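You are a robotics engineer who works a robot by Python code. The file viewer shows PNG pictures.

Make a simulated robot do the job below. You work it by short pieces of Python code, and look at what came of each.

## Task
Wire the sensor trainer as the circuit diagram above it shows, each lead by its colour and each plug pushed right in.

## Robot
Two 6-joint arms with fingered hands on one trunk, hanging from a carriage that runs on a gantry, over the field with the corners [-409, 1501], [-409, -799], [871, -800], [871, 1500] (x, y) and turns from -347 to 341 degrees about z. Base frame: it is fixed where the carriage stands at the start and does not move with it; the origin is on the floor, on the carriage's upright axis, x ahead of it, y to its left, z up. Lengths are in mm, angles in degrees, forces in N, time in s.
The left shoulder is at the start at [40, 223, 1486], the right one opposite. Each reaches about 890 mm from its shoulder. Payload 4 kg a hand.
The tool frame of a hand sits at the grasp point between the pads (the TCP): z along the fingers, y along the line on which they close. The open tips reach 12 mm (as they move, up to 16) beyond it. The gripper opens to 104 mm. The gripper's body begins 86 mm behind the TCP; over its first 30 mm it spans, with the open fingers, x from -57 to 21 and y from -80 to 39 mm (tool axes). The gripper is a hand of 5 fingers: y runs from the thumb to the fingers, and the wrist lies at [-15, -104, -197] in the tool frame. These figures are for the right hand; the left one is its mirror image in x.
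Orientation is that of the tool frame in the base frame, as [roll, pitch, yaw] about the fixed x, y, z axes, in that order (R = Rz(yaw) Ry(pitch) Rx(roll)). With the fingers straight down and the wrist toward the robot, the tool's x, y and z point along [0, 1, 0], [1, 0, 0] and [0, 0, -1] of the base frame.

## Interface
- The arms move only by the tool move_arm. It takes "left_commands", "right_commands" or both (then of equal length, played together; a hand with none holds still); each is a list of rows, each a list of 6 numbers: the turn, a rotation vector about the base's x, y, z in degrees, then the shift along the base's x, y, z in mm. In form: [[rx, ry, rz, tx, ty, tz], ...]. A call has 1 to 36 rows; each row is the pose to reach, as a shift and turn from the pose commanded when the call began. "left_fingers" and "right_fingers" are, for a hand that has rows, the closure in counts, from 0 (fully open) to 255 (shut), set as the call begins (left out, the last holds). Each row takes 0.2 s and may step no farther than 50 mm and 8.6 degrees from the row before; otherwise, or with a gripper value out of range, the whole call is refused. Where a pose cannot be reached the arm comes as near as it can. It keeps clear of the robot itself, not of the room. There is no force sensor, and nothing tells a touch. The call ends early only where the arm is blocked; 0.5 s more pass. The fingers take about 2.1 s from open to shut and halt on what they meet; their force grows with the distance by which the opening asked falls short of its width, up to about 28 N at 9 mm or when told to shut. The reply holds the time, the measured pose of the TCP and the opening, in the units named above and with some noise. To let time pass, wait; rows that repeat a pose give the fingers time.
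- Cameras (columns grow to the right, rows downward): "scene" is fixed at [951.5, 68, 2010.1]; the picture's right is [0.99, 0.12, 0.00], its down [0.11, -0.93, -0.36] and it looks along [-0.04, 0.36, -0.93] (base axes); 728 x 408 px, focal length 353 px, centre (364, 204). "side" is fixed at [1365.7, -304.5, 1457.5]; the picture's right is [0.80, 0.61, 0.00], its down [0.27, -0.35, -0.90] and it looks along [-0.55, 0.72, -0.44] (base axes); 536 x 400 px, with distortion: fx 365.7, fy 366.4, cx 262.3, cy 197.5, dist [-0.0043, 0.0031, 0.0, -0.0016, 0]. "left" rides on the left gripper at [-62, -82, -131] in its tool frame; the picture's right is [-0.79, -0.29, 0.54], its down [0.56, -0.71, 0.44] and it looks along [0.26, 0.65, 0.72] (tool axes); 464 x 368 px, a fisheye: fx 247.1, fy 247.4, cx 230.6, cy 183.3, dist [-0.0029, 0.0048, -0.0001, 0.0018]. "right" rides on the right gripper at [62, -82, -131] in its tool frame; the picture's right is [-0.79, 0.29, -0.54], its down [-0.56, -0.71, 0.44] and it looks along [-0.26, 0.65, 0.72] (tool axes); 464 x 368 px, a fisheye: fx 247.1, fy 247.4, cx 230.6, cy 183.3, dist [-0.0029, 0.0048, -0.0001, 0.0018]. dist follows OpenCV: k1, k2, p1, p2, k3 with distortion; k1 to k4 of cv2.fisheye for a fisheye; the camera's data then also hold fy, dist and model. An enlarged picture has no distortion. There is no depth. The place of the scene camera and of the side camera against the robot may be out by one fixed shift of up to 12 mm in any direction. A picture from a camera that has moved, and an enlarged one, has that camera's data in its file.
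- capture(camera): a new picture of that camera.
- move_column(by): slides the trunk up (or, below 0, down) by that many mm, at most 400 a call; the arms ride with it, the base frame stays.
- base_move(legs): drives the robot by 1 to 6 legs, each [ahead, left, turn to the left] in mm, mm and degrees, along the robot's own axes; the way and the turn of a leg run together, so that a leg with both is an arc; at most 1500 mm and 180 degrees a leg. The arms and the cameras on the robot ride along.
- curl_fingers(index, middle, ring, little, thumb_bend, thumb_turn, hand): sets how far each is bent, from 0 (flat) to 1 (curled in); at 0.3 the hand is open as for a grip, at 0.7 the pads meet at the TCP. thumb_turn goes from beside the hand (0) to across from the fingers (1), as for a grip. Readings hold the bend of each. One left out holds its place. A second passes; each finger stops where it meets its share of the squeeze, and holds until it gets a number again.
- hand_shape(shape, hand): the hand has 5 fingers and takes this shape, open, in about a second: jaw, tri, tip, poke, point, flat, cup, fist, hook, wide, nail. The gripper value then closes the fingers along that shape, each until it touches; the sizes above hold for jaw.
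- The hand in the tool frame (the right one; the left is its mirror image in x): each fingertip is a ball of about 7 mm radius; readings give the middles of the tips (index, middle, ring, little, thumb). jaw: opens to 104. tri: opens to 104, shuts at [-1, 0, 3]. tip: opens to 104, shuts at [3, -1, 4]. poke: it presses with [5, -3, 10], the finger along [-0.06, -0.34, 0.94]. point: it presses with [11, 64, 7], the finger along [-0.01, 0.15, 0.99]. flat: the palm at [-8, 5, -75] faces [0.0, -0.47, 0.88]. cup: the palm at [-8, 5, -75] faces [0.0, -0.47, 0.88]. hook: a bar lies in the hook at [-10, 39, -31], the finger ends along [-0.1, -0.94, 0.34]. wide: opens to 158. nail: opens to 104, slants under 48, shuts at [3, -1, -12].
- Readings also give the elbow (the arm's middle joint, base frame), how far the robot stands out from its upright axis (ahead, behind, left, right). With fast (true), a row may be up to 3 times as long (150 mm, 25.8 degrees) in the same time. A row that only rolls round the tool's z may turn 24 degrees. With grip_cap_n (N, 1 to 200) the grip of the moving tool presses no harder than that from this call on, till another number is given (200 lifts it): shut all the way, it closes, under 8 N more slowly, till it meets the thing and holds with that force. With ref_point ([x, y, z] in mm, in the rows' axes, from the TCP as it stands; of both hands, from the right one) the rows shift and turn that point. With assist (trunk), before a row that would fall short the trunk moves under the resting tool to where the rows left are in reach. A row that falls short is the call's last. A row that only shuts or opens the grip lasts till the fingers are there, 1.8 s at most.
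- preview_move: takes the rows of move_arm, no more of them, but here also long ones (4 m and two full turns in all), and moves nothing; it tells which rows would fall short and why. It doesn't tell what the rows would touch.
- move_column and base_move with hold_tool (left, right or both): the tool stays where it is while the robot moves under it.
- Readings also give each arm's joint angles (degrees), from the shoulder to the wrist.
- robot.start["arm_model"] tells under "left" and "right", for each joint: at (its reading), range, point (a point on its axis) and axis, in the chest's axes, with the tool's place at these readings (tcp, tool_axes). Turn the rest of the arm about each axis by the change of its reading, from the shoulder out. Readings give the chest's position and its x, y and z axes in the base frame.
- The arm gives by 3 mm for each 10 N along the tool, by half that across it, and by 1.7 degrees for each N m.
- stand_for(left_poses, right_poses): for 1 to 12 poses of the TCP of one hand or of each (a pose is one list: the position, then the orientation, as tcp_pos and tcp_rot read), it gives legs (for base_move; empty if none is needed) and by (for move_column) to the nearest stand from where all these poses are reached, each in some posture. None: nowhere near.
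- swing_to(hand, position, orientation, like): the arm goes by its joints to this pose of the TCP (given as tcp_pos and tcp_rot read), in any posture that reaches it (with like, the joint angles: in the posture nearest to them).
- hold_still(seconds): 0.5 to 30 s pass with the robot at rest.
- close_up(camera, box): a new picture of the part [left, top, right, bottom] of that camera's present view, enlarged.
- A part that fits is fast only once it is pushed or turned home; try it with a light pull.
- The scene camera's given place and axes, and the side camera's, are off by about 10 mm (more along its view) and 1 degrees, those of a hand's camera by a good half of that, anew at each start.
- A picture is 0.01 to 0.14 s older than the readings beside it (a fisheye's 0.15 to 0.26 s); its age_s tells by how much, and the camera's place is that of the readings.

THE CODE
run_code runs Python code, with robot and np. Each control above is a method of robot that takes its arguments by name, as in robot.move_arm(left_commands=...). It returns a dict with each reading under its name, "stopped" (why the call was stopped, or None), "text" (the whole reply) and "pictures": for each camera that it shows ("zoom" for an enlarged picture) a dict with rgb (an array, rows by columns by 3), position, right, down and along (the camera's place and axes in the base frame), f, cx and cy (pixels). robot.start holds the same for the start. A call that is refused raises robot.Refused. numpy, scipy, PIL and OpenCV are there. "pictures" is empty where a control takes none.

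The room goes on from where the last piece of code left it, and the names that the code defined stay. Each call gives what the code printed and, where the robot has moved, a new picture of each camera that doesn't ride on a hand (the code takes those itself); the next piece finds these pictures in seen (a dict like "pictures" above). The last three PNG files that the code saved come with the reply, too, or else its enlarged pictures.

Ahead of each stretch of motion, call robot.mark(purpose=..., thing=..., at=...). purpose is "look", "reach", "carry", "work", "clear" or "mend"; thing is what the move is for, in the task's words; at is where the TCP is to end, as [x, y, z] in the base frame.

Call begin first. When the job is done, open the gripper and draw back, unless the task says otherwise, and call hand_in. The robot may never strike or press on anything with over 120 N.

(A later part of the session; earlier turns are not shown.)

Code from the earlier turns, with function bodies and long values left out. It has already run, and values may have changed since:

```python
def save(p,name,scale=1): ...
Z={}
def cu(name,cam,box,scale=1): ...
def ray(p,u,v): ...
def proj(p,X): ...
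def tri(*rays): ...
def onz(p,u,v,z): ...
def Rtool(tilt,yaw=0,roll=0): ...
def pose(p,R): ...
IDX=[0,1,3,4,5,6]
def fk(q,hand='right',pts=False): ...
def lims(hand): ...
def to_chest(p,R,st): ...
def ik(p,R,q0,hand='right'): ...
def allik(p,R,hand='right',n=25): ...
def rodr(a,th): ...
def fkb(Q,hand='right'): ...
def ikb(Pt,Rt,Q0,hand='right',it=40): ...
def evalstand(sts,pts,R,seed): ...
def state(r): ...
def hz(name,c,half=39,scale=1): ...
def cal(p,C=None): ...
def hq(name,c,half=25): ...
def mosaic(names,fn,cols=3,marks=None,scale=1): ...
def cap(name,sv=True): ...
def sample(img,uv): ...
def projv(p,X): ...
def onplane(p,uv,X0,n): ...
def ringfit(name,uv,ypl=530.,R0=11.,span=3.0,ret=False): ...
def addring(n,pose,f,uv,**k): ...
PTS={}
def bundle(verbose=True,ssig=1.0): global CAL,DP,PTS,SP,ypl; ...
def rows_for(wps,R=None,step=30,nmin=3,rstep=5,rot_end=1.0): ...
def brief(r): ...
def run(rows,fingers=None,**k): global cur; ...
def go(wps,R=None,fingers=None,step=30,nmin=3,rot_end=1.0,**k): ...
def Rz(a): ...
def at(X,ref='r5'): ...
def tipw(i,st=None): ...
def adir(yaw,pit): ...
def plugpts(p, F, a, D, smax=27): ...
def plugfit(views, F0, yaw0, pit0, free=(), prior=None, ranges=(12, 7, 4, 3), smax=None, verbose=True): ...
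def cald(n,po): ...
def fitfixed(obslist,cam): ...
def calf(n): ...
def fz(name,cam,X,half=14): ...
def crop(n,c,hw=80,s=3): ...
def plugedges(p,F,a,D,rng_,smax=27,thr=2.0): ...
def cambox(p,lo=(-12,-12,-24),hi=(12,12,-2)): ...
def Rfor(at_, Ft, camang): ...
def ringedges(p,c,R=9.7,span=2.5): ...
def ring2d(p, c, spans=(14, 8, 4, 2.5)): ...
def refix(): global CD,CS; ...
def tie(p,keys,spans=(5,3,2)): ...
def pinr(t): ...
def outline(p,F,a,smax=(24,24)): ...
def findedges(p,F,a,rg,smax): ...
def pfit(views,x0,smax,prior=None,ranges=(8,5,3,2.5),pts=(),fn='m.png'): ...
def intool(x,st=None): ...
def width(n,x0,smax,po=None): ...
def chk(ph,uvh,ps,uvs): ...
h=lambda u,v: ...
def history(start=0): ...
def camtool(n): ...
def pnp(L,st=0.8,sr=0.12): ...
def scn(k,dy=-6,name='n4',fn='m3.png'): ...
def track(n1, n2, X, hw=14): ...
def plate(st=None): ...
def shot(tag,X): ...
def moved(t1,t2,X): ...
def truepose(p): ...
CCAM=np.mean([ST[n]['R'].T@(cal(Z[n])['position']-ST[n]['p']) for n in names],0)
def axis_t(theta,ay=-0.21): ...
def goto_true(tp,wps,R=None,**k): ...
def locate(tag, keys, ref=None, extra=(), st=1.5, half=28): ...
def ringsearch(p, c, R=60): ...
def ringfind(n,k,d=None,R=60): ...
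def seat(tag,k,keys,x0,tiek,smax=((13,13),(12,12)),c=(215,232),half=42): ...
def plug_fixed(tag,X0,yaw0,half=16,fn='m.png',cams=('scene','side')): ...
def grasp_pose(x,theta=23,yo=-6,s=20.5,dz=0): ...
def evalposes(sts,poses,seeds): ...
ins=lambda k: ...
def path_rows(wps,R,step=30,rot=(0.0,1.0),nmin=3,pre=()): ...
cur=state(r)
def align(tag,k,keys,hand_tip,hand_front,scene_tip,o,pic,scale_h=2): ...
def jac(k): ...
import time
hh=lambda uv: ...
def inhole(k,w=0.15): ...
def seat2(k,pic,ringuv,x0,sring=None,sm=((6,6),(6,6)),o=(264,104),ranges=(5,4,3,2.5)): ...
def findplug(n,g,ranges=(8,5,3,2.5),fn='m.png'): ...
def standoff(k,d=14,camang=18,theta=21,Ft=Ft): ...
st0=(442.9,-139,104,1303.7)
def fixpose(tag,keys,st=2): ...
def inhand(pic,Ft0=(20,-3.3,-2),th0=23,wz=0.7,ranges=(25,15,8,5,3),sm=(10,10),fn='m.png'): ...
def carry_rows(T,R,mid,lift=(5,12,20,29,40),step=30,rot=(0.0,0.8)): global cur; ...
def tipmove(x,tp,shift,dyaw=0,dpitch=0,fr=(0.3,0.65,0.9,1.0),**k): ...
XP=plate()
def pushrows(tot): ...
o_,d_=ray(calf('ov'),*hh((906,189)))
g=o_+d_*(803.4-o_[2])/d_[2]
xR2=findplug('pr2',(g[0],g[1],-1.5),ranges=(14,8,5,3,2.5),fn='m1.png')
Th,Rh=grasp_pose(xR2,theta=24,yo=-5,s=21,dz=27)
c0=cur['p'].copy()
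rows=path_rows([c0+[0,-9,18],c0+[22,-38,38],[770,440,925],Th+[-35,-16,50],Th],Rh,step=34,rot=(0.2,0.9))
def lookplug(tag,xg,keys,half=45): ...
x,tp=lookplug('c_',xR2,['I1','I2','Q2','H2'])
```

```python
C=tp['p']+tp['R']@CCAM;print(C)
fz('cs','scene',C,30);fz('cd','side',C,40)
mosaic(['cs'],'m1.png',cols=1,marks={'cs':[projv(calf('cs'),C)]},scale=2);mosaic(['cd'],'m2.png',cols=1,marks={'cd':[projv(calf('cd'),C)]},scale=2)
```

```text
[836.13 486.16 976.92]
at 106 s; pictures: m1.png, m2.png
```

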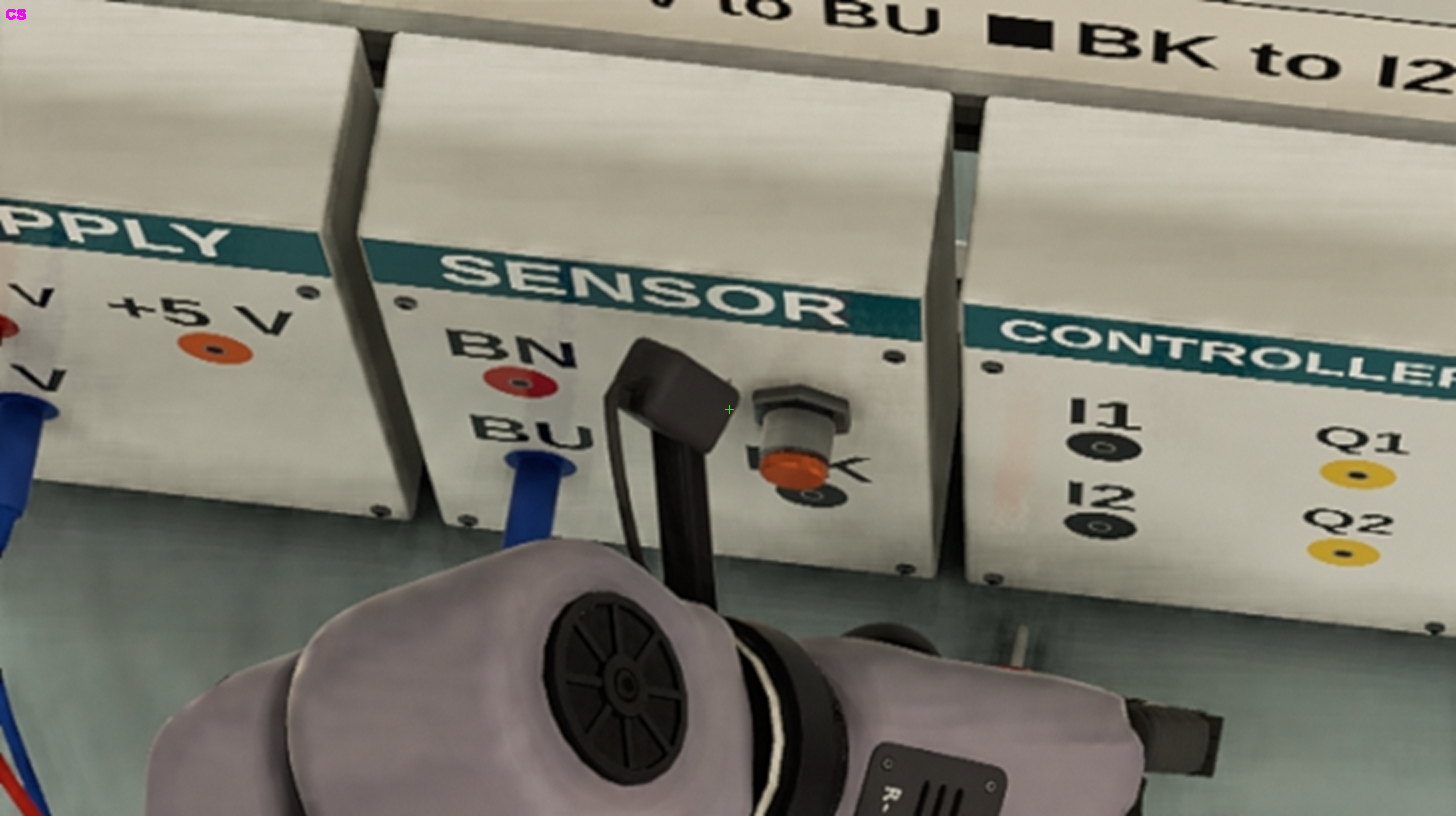

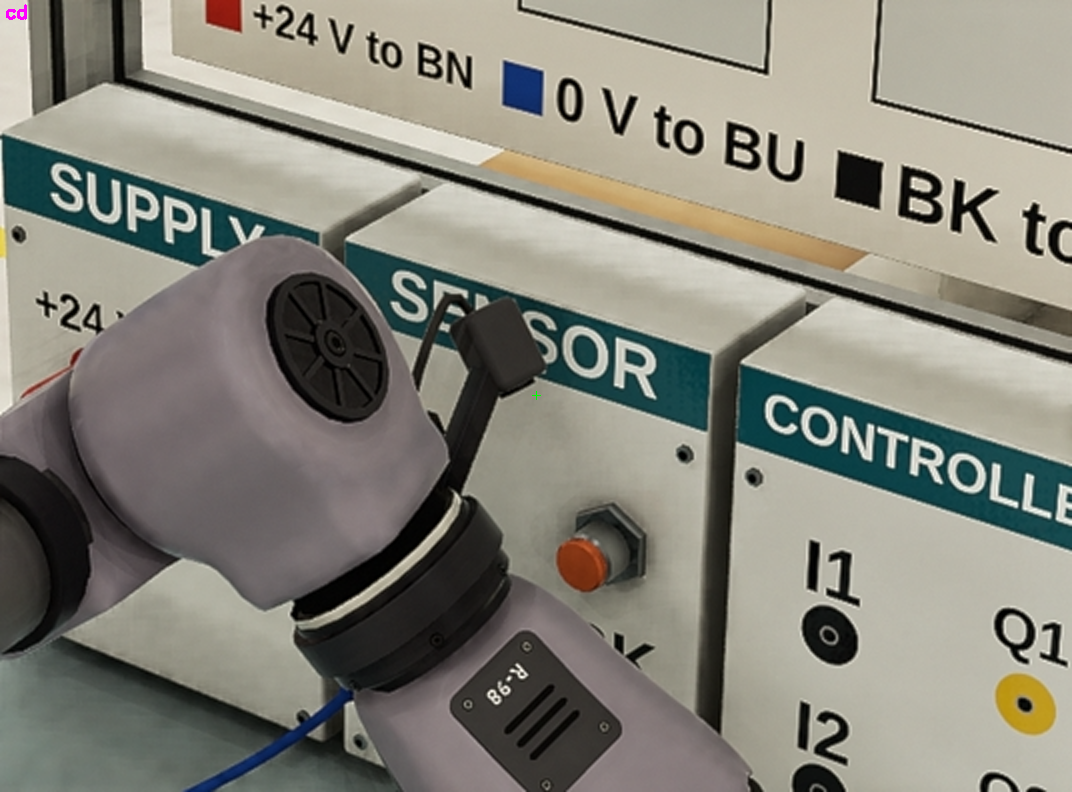

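```python
def pick(x,tp,thing,yo=-7,theta=24,s=20.5,dz=-1.2):
    T,R=grasp_pose(x,theta,yo,s,dz)
    robot.mark(purpose='reach',thing=thing,at=[float(v) for v in T])
    goto_true(tp,[T+[0,0,13],T],R,step=9,rot_end=0.5)
    run([[0]*6,[0]*6,[0,0,0,0,0,0.6],[0,0,0,0,0,1.4]],fingers=255,grip_cap_n=7)
    time.sleep(0.4)
    hq('Yp',(215,232),42);save(Z['Yp'],'m2.png',2)
pick(x,tp,'second plug of the red lead',yo=-5.5)
```

```text
t 107.5 p [901.9 468.1 794.8] rot [-175.6, -23.0, 79.3] w 24.1 tips [  7.3  17.1 -12.1] [  1.2 -18.8 -13.5] q [ 12.  24.   0.  68. -16. -75. 121.] chest z 1303.4 stopped None
  ! right joints allow a turn about the tool's z of: [80.0, -90.0]
t 108.8 p [900.8 470.  792.7] rot [-175.6, -23.1, 79.3] w 10.0 tips [  7.    7.2 -13.4] [  0.6 -13.7 -15.3] q [ 12.  24.   0.  68. -16. -74. 121.] chest z 1303.3 stopped None
  ! right joints allow a turn about the tool's z of: [80.0, -90.0]
at 109 s; pictures: scene, side, m2.png
```

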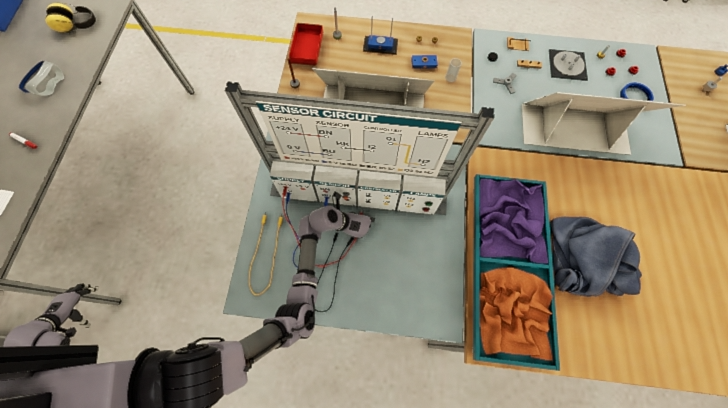

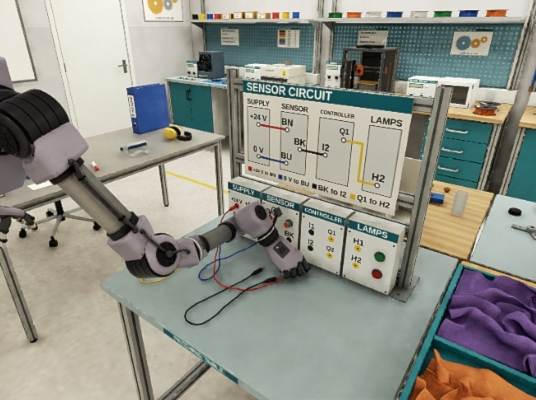

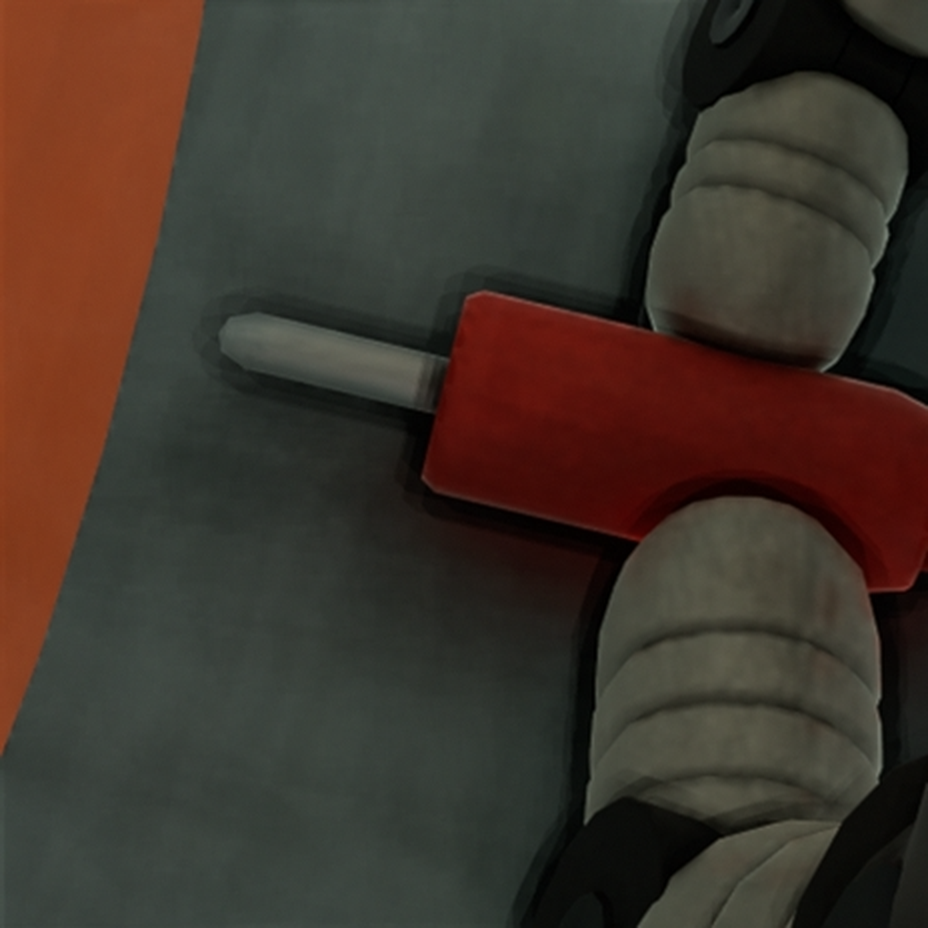

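```python
X=cur['p']+cur['R']@[5,45,-30]
fz('ks','scene',X,16);fz('kd','side',X,22);cap('kr',False);hq('kh',(265,170),50)
def ov(n,pts,fn):
    p=calf(n) if n!='kh' else cal(Z[n]);mosaic([n],fn,cols=1,marks={n:[projv(p,q) for q in pts]},scale=2)
tpk=truepose(cald('kh','c_'));print(tpk['p'])
pts=[tpk['p']+tpk['R']@np.array(v,float) for v in [(7,8,-13),(5,45,-30)]]
ov('ks',pts,'m1.png');ov('kd',pts,'m2.png');ov('kh',pts,'m3.png')
```

```text
[903.09 468.25 793.07]
at 109 s; pictures: m1.png, m2.png, m3.png
```

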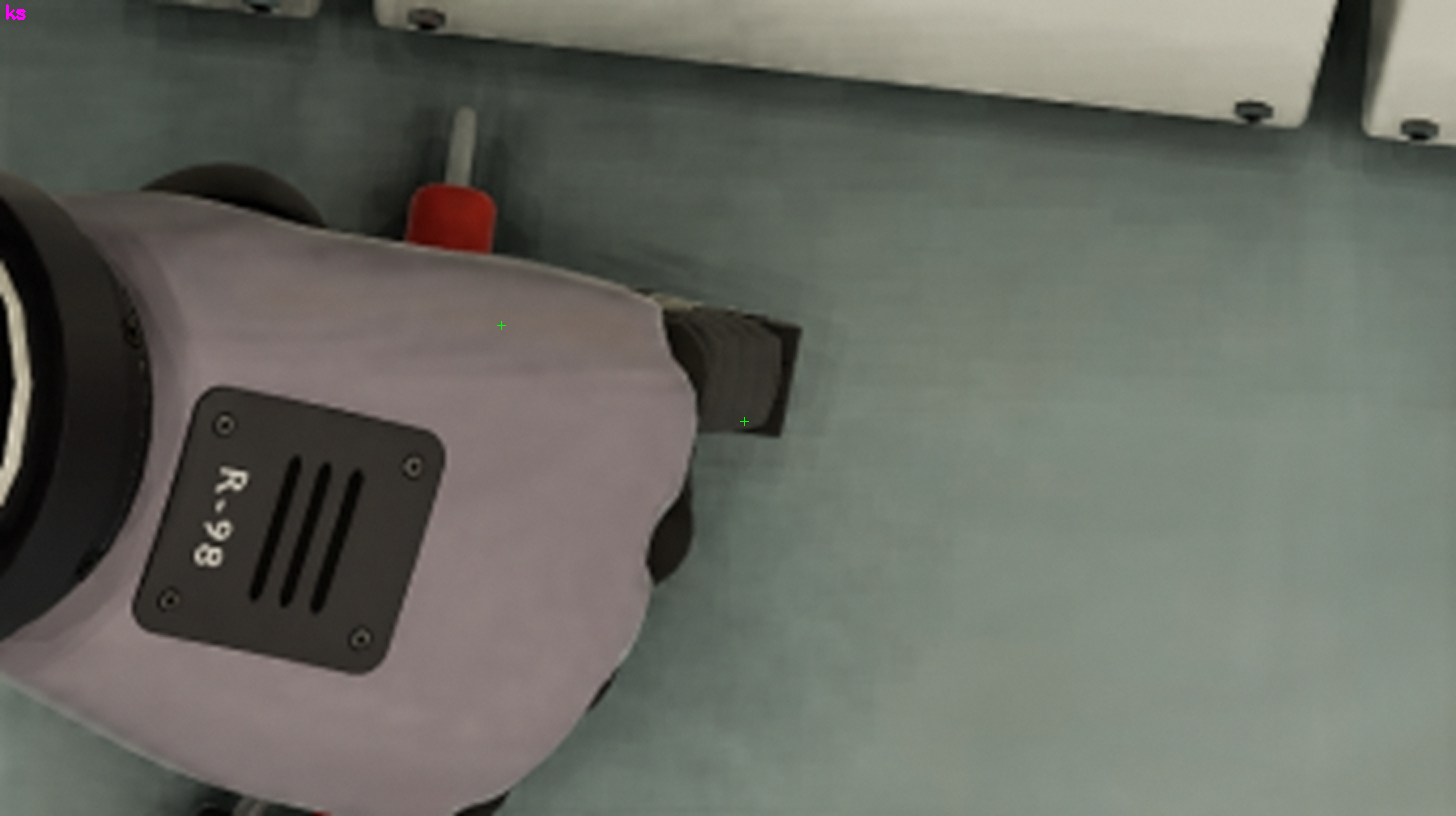

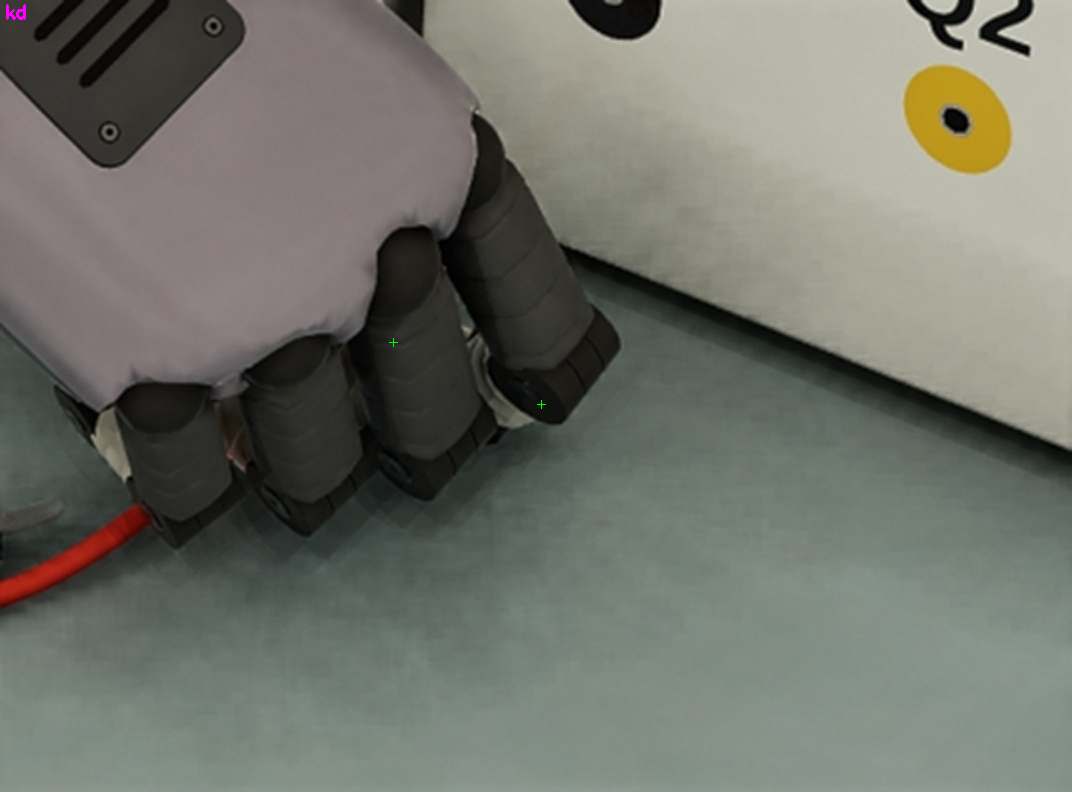

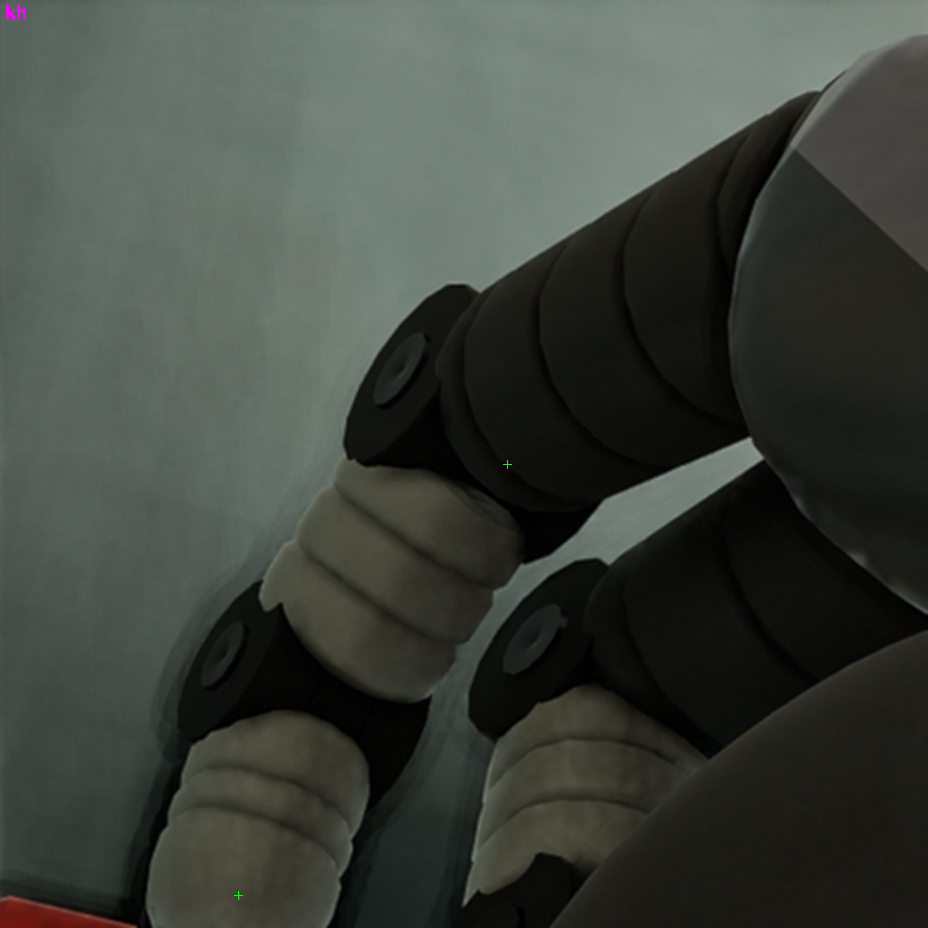

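```python
Xc,e=tri(ray(calf('ks'),*hh((800,328))),ray(calf('kd'),*hh((620,342))));PIPc=tpk['R'].T@(Xc-tpk['p']);print(Xc,e,PIPc)
Ft=np.array([19.5,-4,-1.5])
def standoff(k,d=14,camang=18,theta=22,Ft=Ft,ay=-0.27):
    R=Rfor(axis_t(theta,ay),Ft,camang);return PTS[k]-[0,13.95+d,0]-R@Ft,R
for ca in (18,24,28,32):
    T,R=standoff('BN',-18.5,ca);ps_=[standoff('BN',14,ca),standoff('BN',-24,ca)]
    Q,mg,s_=evalposes([st0],ps_,[cur['q'][IDX]]);print(ca,'PIP corner',T+R@PIPc,'cam',T+R@CCAM,Q[0].round(0).tolist(),mg.round(0))
```

```text
[955.02 465.9  827.38] [0.26844670897325446, 0.2684467089731767] [ 20.3   49.2  -32.35]
18 PIP corner [828.76 492.71 933.85] cam [ 727.62  530.91 1064.16] [[20.0, 14.0, 88.0, -20.0, -105.0, 117.0], [27.0, 13.0, 78.0, -21.0, -101.0, 117.0]] [[10. 14.]]
24 PIP corner [826.37 492.71 939.24] cam [ 712.17  530.91 1058.26] [[20.0, 11.0, 85.0, -29.0, -103.0, 116.0], [27.0, 11.0, 75.0, -29.0, -99.0, 117.0]] [[12. 16.]]
28 PIP corner [824.47 492.71 942.68] cam [ 702.24  530.91 1053.44] [[20.0, 9.0, 83.0, -34.0, -102.0, 116.0], [27.0, 9.0, 73.0, -34.0, -98.0, 117.0]] [[13. 17.]]
32 PIP corner [822.34 492.71 945.98] cam [ 692.68  530.91 1047.94] [[20.0, 8.0, 81.0, -39.0, -100.0, 116.0], [27.0, 8.0, 71.0, -39.0, -97.0, 118.0]] [[15. 18.]]
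at 109 s; pictures: none, as the robot has not moved
```

```python
T,R=standoff('BN',14,25)
c0=cur['p'].copy()
rows=np.array(carry_rows(T,R,[c0+[-2,-14,75],[872,438,918],[815,434,922]]))
rows[:5,4]=[0,-0.3,-1,-2,-3.5];rows[5,4]=min(rows[5,4],-5.5);rows[6,4]=min(rows[6,4],-9);rows=rows.tolist()
print(T,np.array(rows).round(1));pv=robot.preview_move(right_commands=rows)['text'];print(pv[:300])
if pv.startswith('every row'):
    robot.mark(purpose='carry',thing='second plug of the red lead to socket BN',at=[float(v) for v in T])
    run(rows,fingers=255,grip_cap_n=12)
    time.sleep(0.4)
    cap('r22');hq('Bp',(205,232),38);save(Z['Bp'],'m2.png',2);o=scn('BN',-12)
```

```text
[774.85 467.03 905.12] [[   0.     0.     0.     0.     0.     5. ]
 [   0.     0.     0.     0.    -0.3   12. ]
 [   0.     0.     0.     0.    -1.    20. ]
 [   0.     0.     0.     0.    -2.    29. ]
 [   0.     0.     0.     0.    -3.5   40. ]
 [  -0.2   -0.1   -0.5   -0.3   -5.5   51.9]
 [  -0.4   -0.1   -1.3   -1.5  -11.8   69.4]
 [  -0.7   -0.3   -2.2   -6.   -20.2   92.6]
 [  -1.1   -0.4   -3.3  -19.3  -29.   118.4]
 [  -1.4   -0.5   -4.4  -38.9  -33.4  126.8]
 [  -1.7   -0.6   -5.3  -69.1  -35.6  129. ]
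 [  -2.    -0.7   -6.1  -97.9  -35.2  127.5]
 [  -2.2   -0.7   -6.6 -122.8  -28.7  118.1]
 [  -2.2   -0.7   -6.6 -125.9  -17.7  113.8]
 [  -2.2   -0.7   -6.6 -125.9   -3.   112.4]]
every row is in reach
right fingertips at the last pose, as now bent (base frame): [[784.0, 464.0, 920.0], [766.0, 439.0, 950.0], [758.0, 423.0, 952.0], [751.0, 407.0, 952.0], [762.0, 465.0, 920.0]]
t 112.4 p [776.7 465.  906.1] rot [-177.1, -21.1, 72.8] w 5.6 tips [  6.6   7.9 -10.3] [  0.5 -13.8 -12.6] q [  21.   10.    0.   84.  -30. -103.  116.] chest z 1303.3 stopped None
  ! right joints allow a turn about the tool's z of: [20.0, -250.0]
crop origin [264 104]
at 112 s; pictures: scene, side, r22.png, m2.png, m3.png
```

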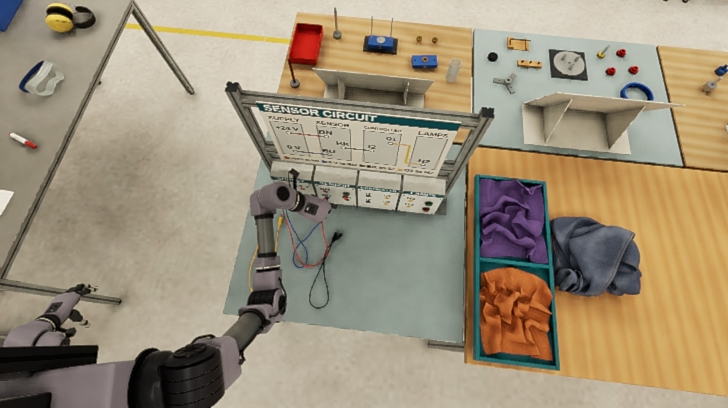

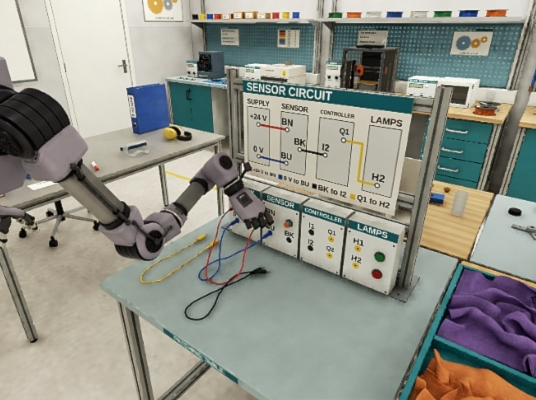

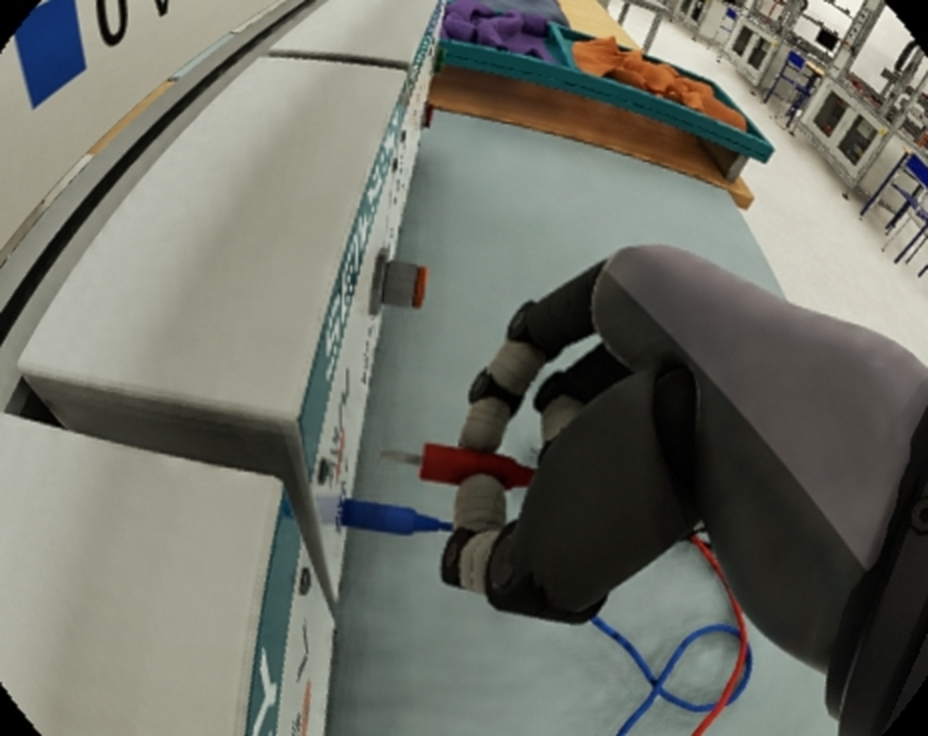

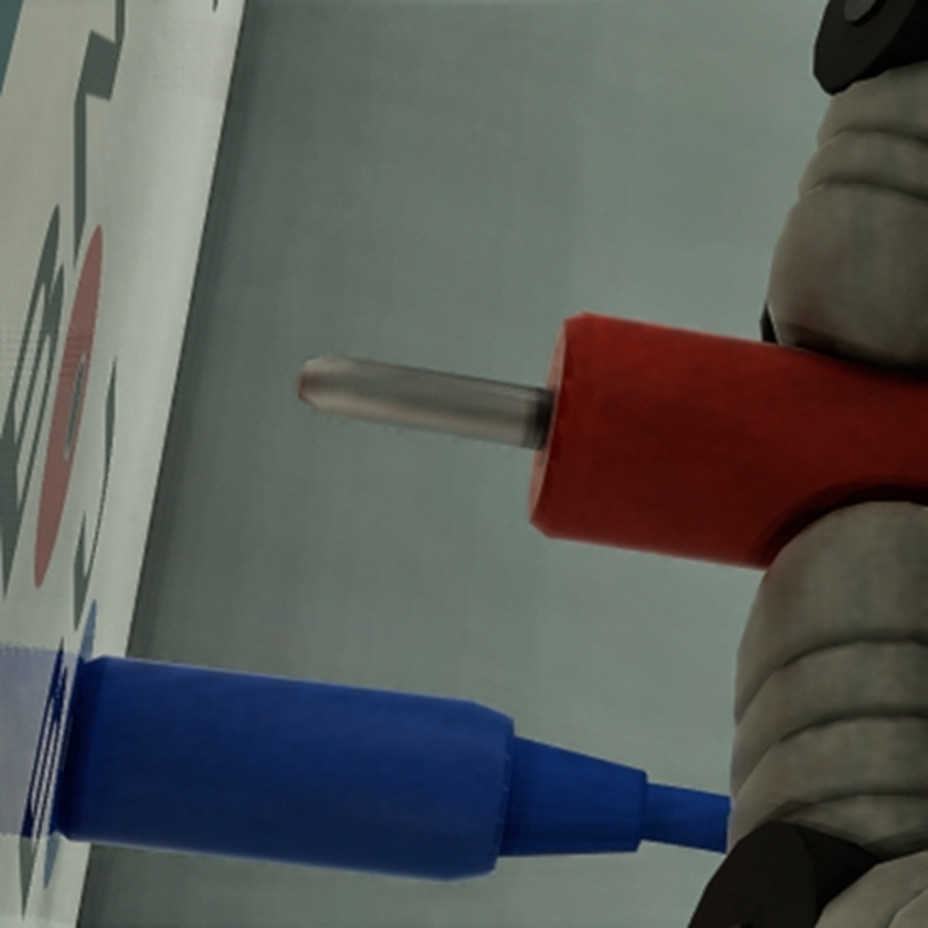

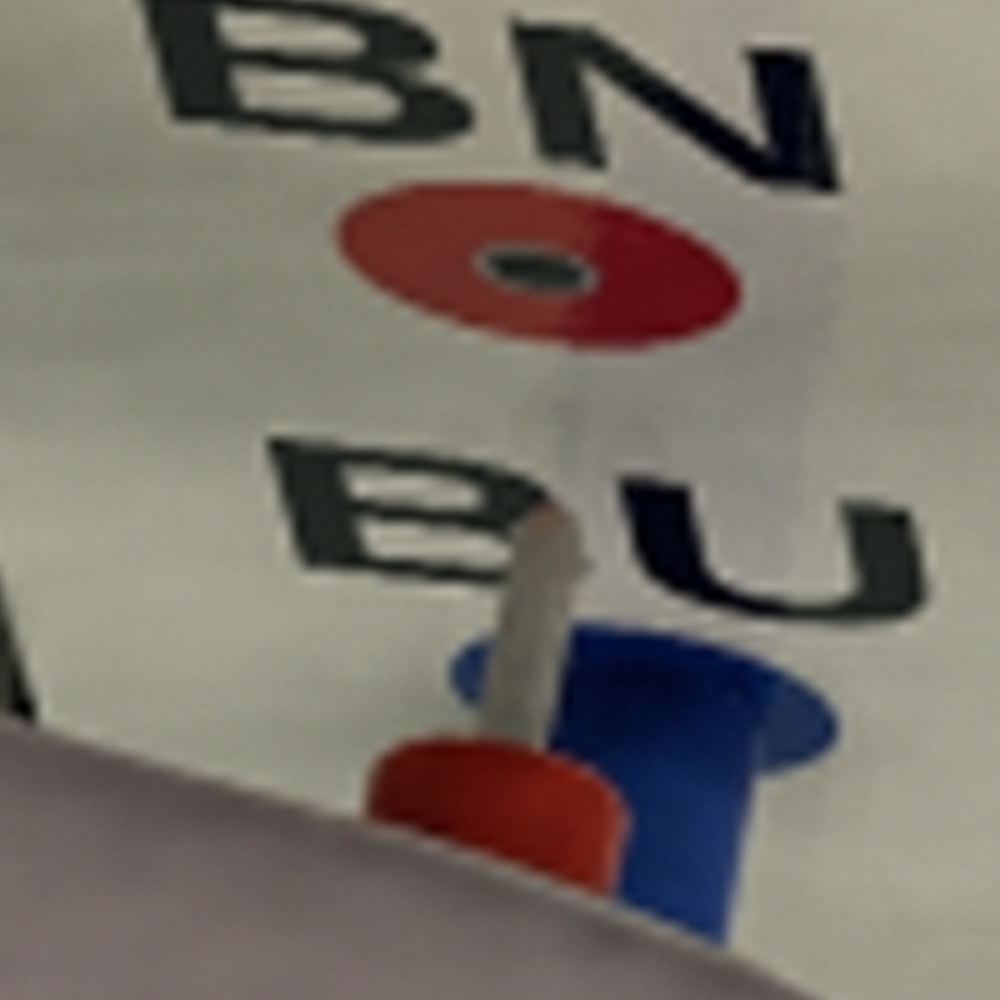

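```python
def measure(tag,k,keys,htip,stip,o,pic='Bp',yaw0=0,pitch0=0):
    ph,ps,tp,Xt=align(tag,k,keys,htip,None,stip,o,pic)
    ph['skip']=(1,);ps['skip']=(1,)
    x=pfit([ph,ps],np.r_[Xt-13.95*adir(yaw0,pitch0),yaw0,pitch0],[(10,10),(5,5)],ranges=(4,3,3,2.5),pts=[(0,13.95,hh(htip),2.0)]);intool(x,tp)
    print('tip-socket',x[:3]+13.95*adir(*x[3:5])-PTS[k],'jac',jac(k));return x,tp
x,tp=measure('d_','BN',['BN','BK','5'],(297,380),(549,509),o,yaw0=-2,pitch0=0)
```

```text
ring d_BN BN [46.3, 22.5] scale -0.039 med 0.54 28 q 29.0
 ring d_BK BK [29.7, 15.1] scale -0.052 med 0.74 52 q 34.0
 ring d_5 5 [35.6, 42.5] scale 0.01 med 0.31 32 q 23.0
pnp [-4.75, -0.88, 2.73] [0.2, 0.0, 0.02] res [-0.2, 0.5, 0.5, -1.6, 0.2, -0.5, -2.4, -0.4, 1.4, 1.7, 0.0, 0.2]
tip-socket: both [2.59, -11.94, 0.12] [0.38, 0.38] lateral [2.51, -11.63, 0.8] vertical [3.77, -11.62, -1.87]
true tcp [778.74 468.83 901.52] reading [776.7 465.  906.1] cam [ 712.99  500.97 1053.13]
F [778.57, 487.4, 913.17] yaw/pitch [-4.7, -3.3] tip [779.72, 501.28, 912.36] [(28, 23, 0.25), (15, 10, 0.75)]
in tool F [20.71, -5.83, -4.2] axis [0.888, -0.194, 0.416] theta 25.1 pinch [3.5, -2.07, -12.25]
tip-socket [  3.54 -11.65  -1.4 ] jac [[21.0, 2.2], [3.2, -19.5], [-2.0, -8.2]]
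at 112 s; pictures: m.png
```

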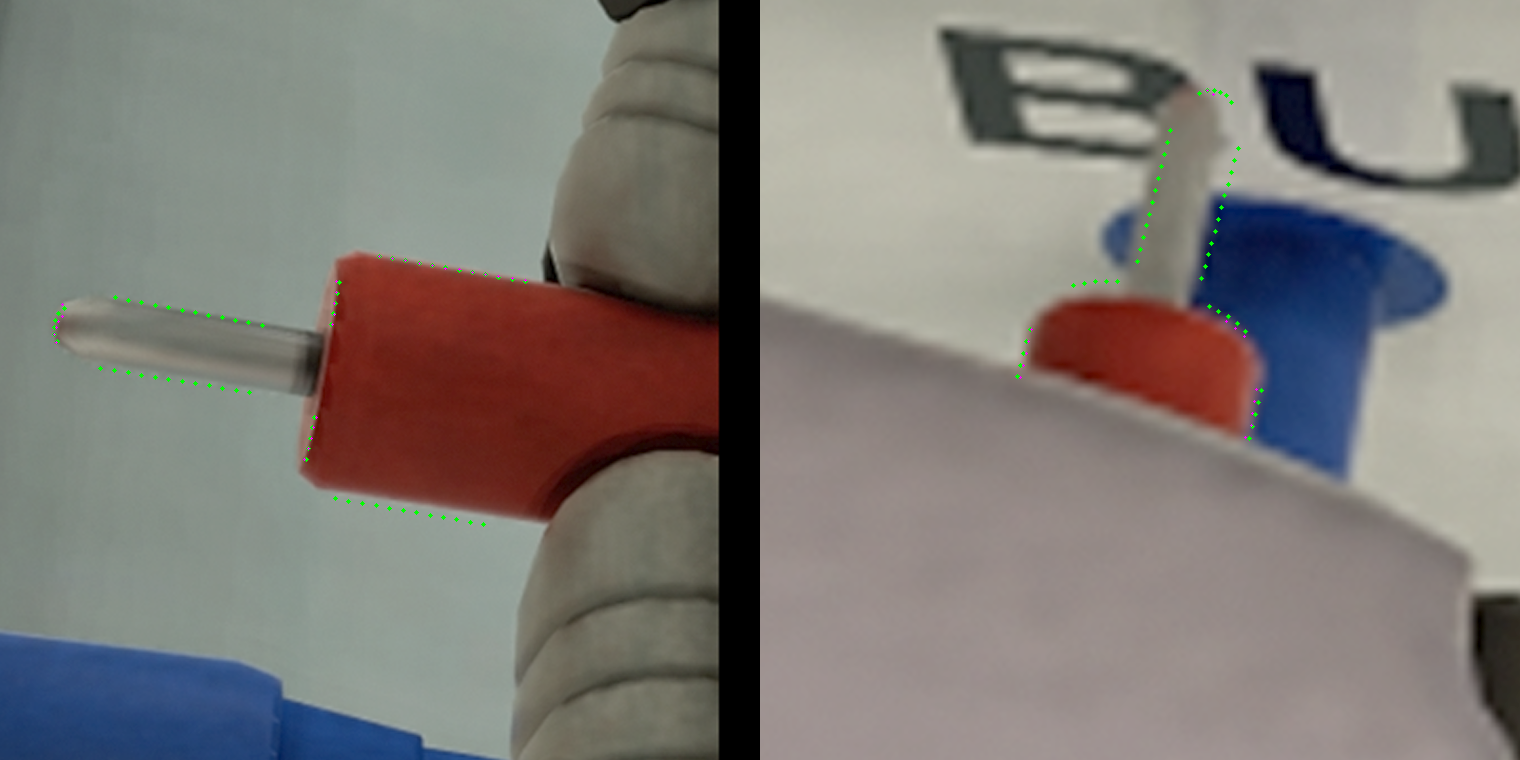

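```python
def measure2(k,hring,htip,sring,stip,o,pic='Bp',yaw0=0,pitch0=0,pz0=-7.5):
    # hand camera: bearing to the ring fixes two coordinates; its depth comes from the plug's size and the scene view
    hr=hh(hring);ht=hh(htip);ps=calf('n4');d=(np.array(o)+np.array(sring)/5)-projv(ps,PTS[k]);ps['cx']+=d[0];ps['cy']+=d[1]
    DP['S']=pnp([(pic,PTS[k],hr,0.3)],st=3.0);ph=cald(pic,'S')
    rh=ray(ph,*ht);uvs=np.array(o)+np.array(stip)/5;Xt,e=tri(rh,ray(ps,*uvs))
    ts=np.linspace(-6,6,241);P=rh[0]+rh[1]*(np.linalg.norm(Xt-rh[0])+ts)[:,None];dv=projv(ps,P)-uvs
    ya=projv(ps,Xt+[0,1,0])-projv(ps,Xt);ya/=np.linalg.norm(ya);la=np.array([-ya[1],ya[0]]);Xl=P[np.abs(dv@la).argmin()]
    print('tip-socket: both',(Xt-PTS[k]).round(2),np.round(e,2),'lateral',(Xl-PTS[k]).round(2),'vertical',(P[np.abs(dv@ya).argmin()]-PTS[k]).round(2))
    ph['skip']=(1,);tp=truepose(ph)
    x=pfit([ph],np.r_[Xl-13.95*adir(yaw0,pitch0),yaw0,pitch0],[(10,10)],ranges=(5,4,3,2.5),pts=[(0,13.95,ht,2.0)]);intool(x,tp)
    print('hand-only tip-socket',x[:3]+13.95*adir(*x[3:5])-PTS[k],'true',tp['p'],'reading',cur['p']);x[:3]=Xl-13.95*adir(*x[3:5]);return x,tp
x,tp=measure2('BN',(69,406.5),(297,380),(540,264),(549,509),o,yaw0=-2,pitch0=1)
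```

```text
pnp [-3.92, -2.22, -0.62] [0.01, -0.02, 0.01] res [-0.0, -0.0, -1.3, -0.7, -0.2, 0.1, -0.1, 0.0]
tip-socket: both [  2.59 -12.1    0.58] [0.42 0.42] lateral [  2.49 -11.75   1.36] vertical [  3.89 -11.74  -1.62]
F [779.45, 487.18, 912.21] yaw/pitch [-2.2, 0.5] tip [779.98, 501.12, 912.34] [(52, 49, 0.29)]
in tool F [19.68, -3.46, -0.07] axis [0.904, -0.242, 0.352] theta 21.3 pinch [3.5, 0.86, -6.37]
hand-only tip-socket [  3.8  -11.82  -1.42] true [777.35 468.7  904.89] reading [776.7 465.  906.1]
at 112 s; pictures: m.png
```

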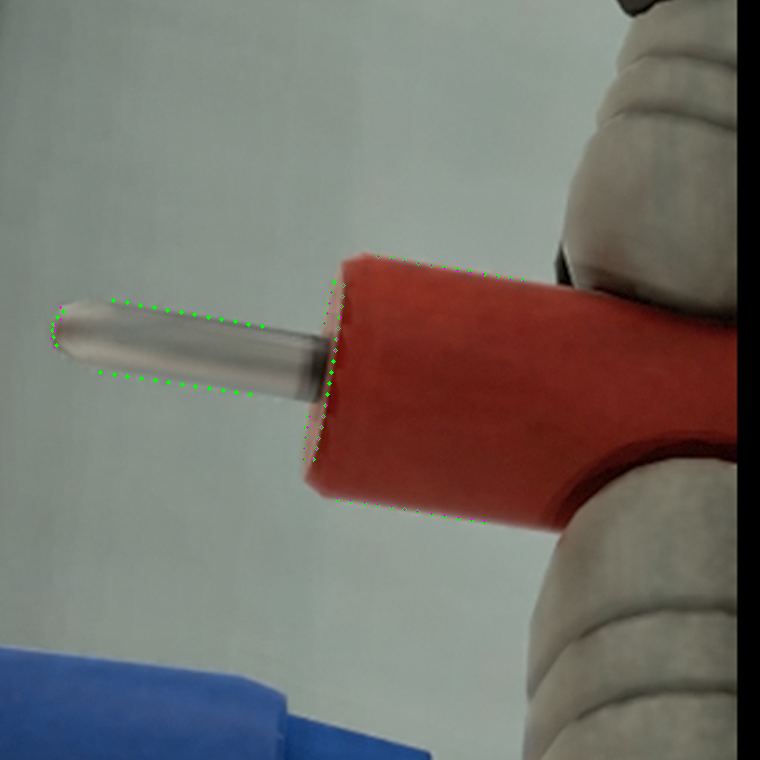

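```python
tipmove(x,tp,(-2.6,8.6,-0.9),dyaw=2.0,dpitch=-0.3)
time.sleep(0.4)
hq('Yp',(215,232),34);save(Z['Yp'],'m2.png',2);o=scn('BN')
```

```text
t 113.5 p [774.5 473.4 903.7] rot [-177.3, -20.8, 75.0] w 5.6 tips [  6.6   7.9 -10.3] [  0.5 -13.8 -12.6] q [  21.   10.    0.   83.  -30. -101.  115.] chest z 1303.3 stopped None
  ! right joints allow a turn about the tool's z of: [30.0, -240.0]
crop origin [264 104]
at 114 s; pictures: scene, side, m2.png, m3.png
```

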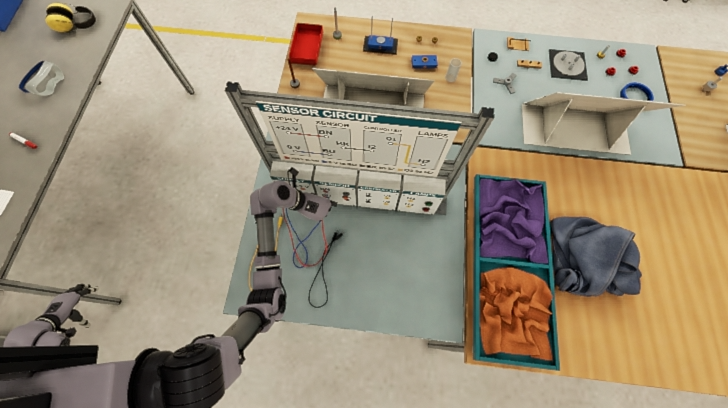

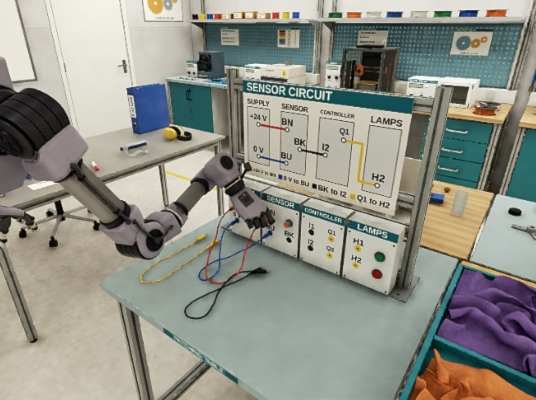

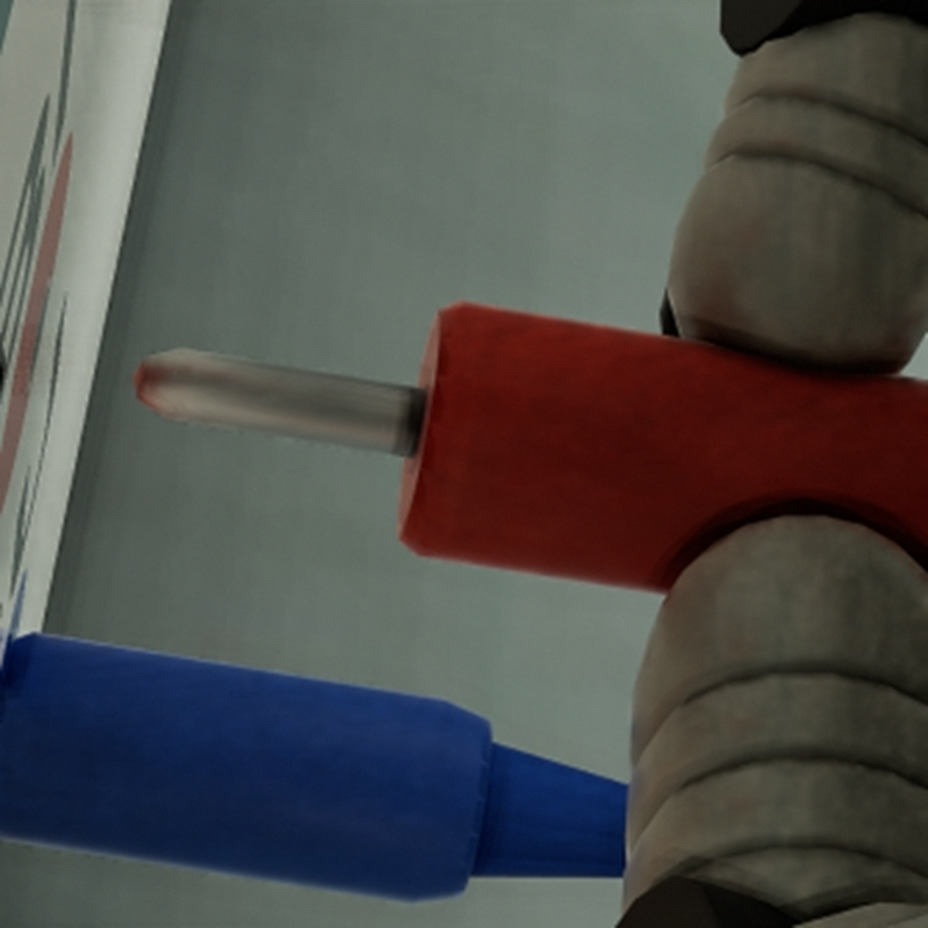

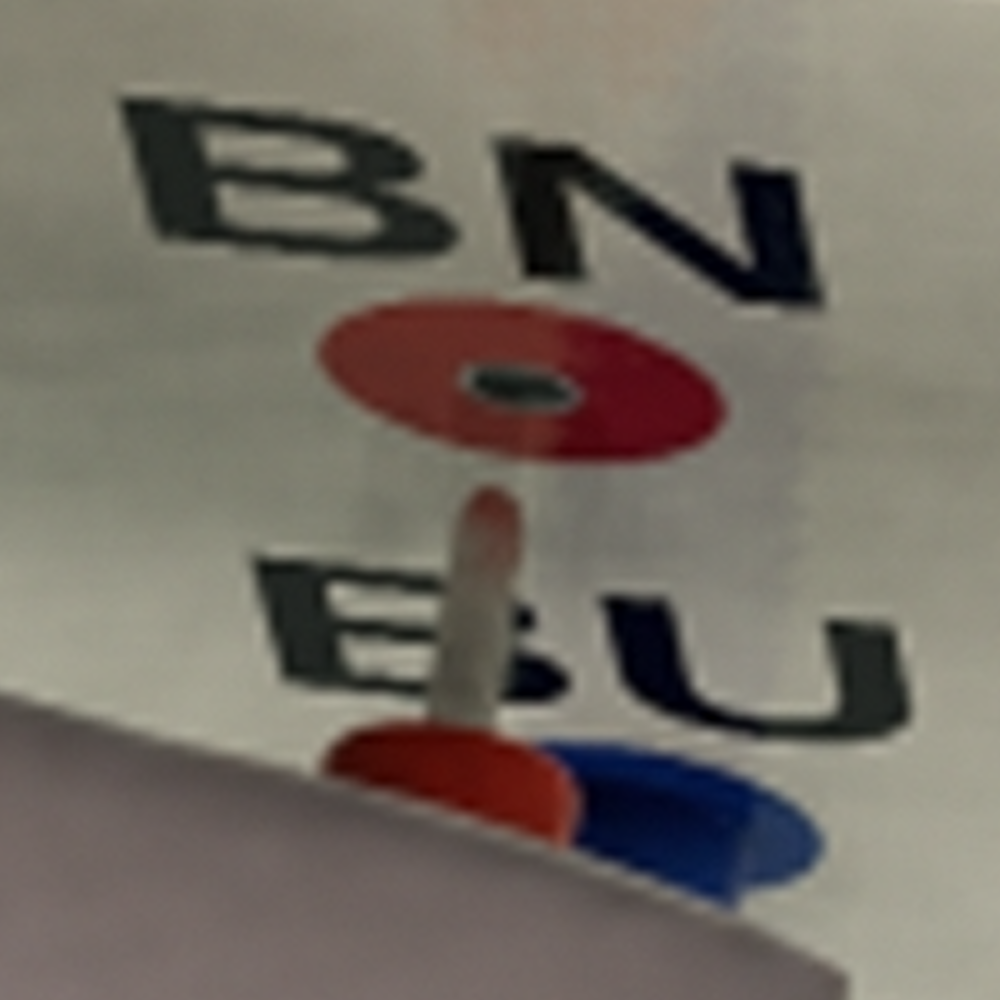

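```python
run([[0,0,0,0.4,1.2,0.7],[0,0,0,0.6,2.5,1.0],[0,0,0,0.6,3.3,1.0]])
time.sleep(0.4)
hq('Yp',(210,232),34);save(Z['Yp'],'m2.png',2);o=scn('BN')
```

```text
t 114.4 p [774.  475.8 906.3] rot [-177.3, -20.8, 75.0] w 5.6 tips [  6.6   7.9 -10.3] [  0.5 -13.8 -12.6] q [  22.   10.    0.   83.  -30. -101.  115.] chest z 1303.3 stopped None
  ! right joints allow a turn about the tool's z of: [30.0, -240.0]
crop origin [264 104]
at 114 s; pictures: scene, side, m2.png, m3.png
```

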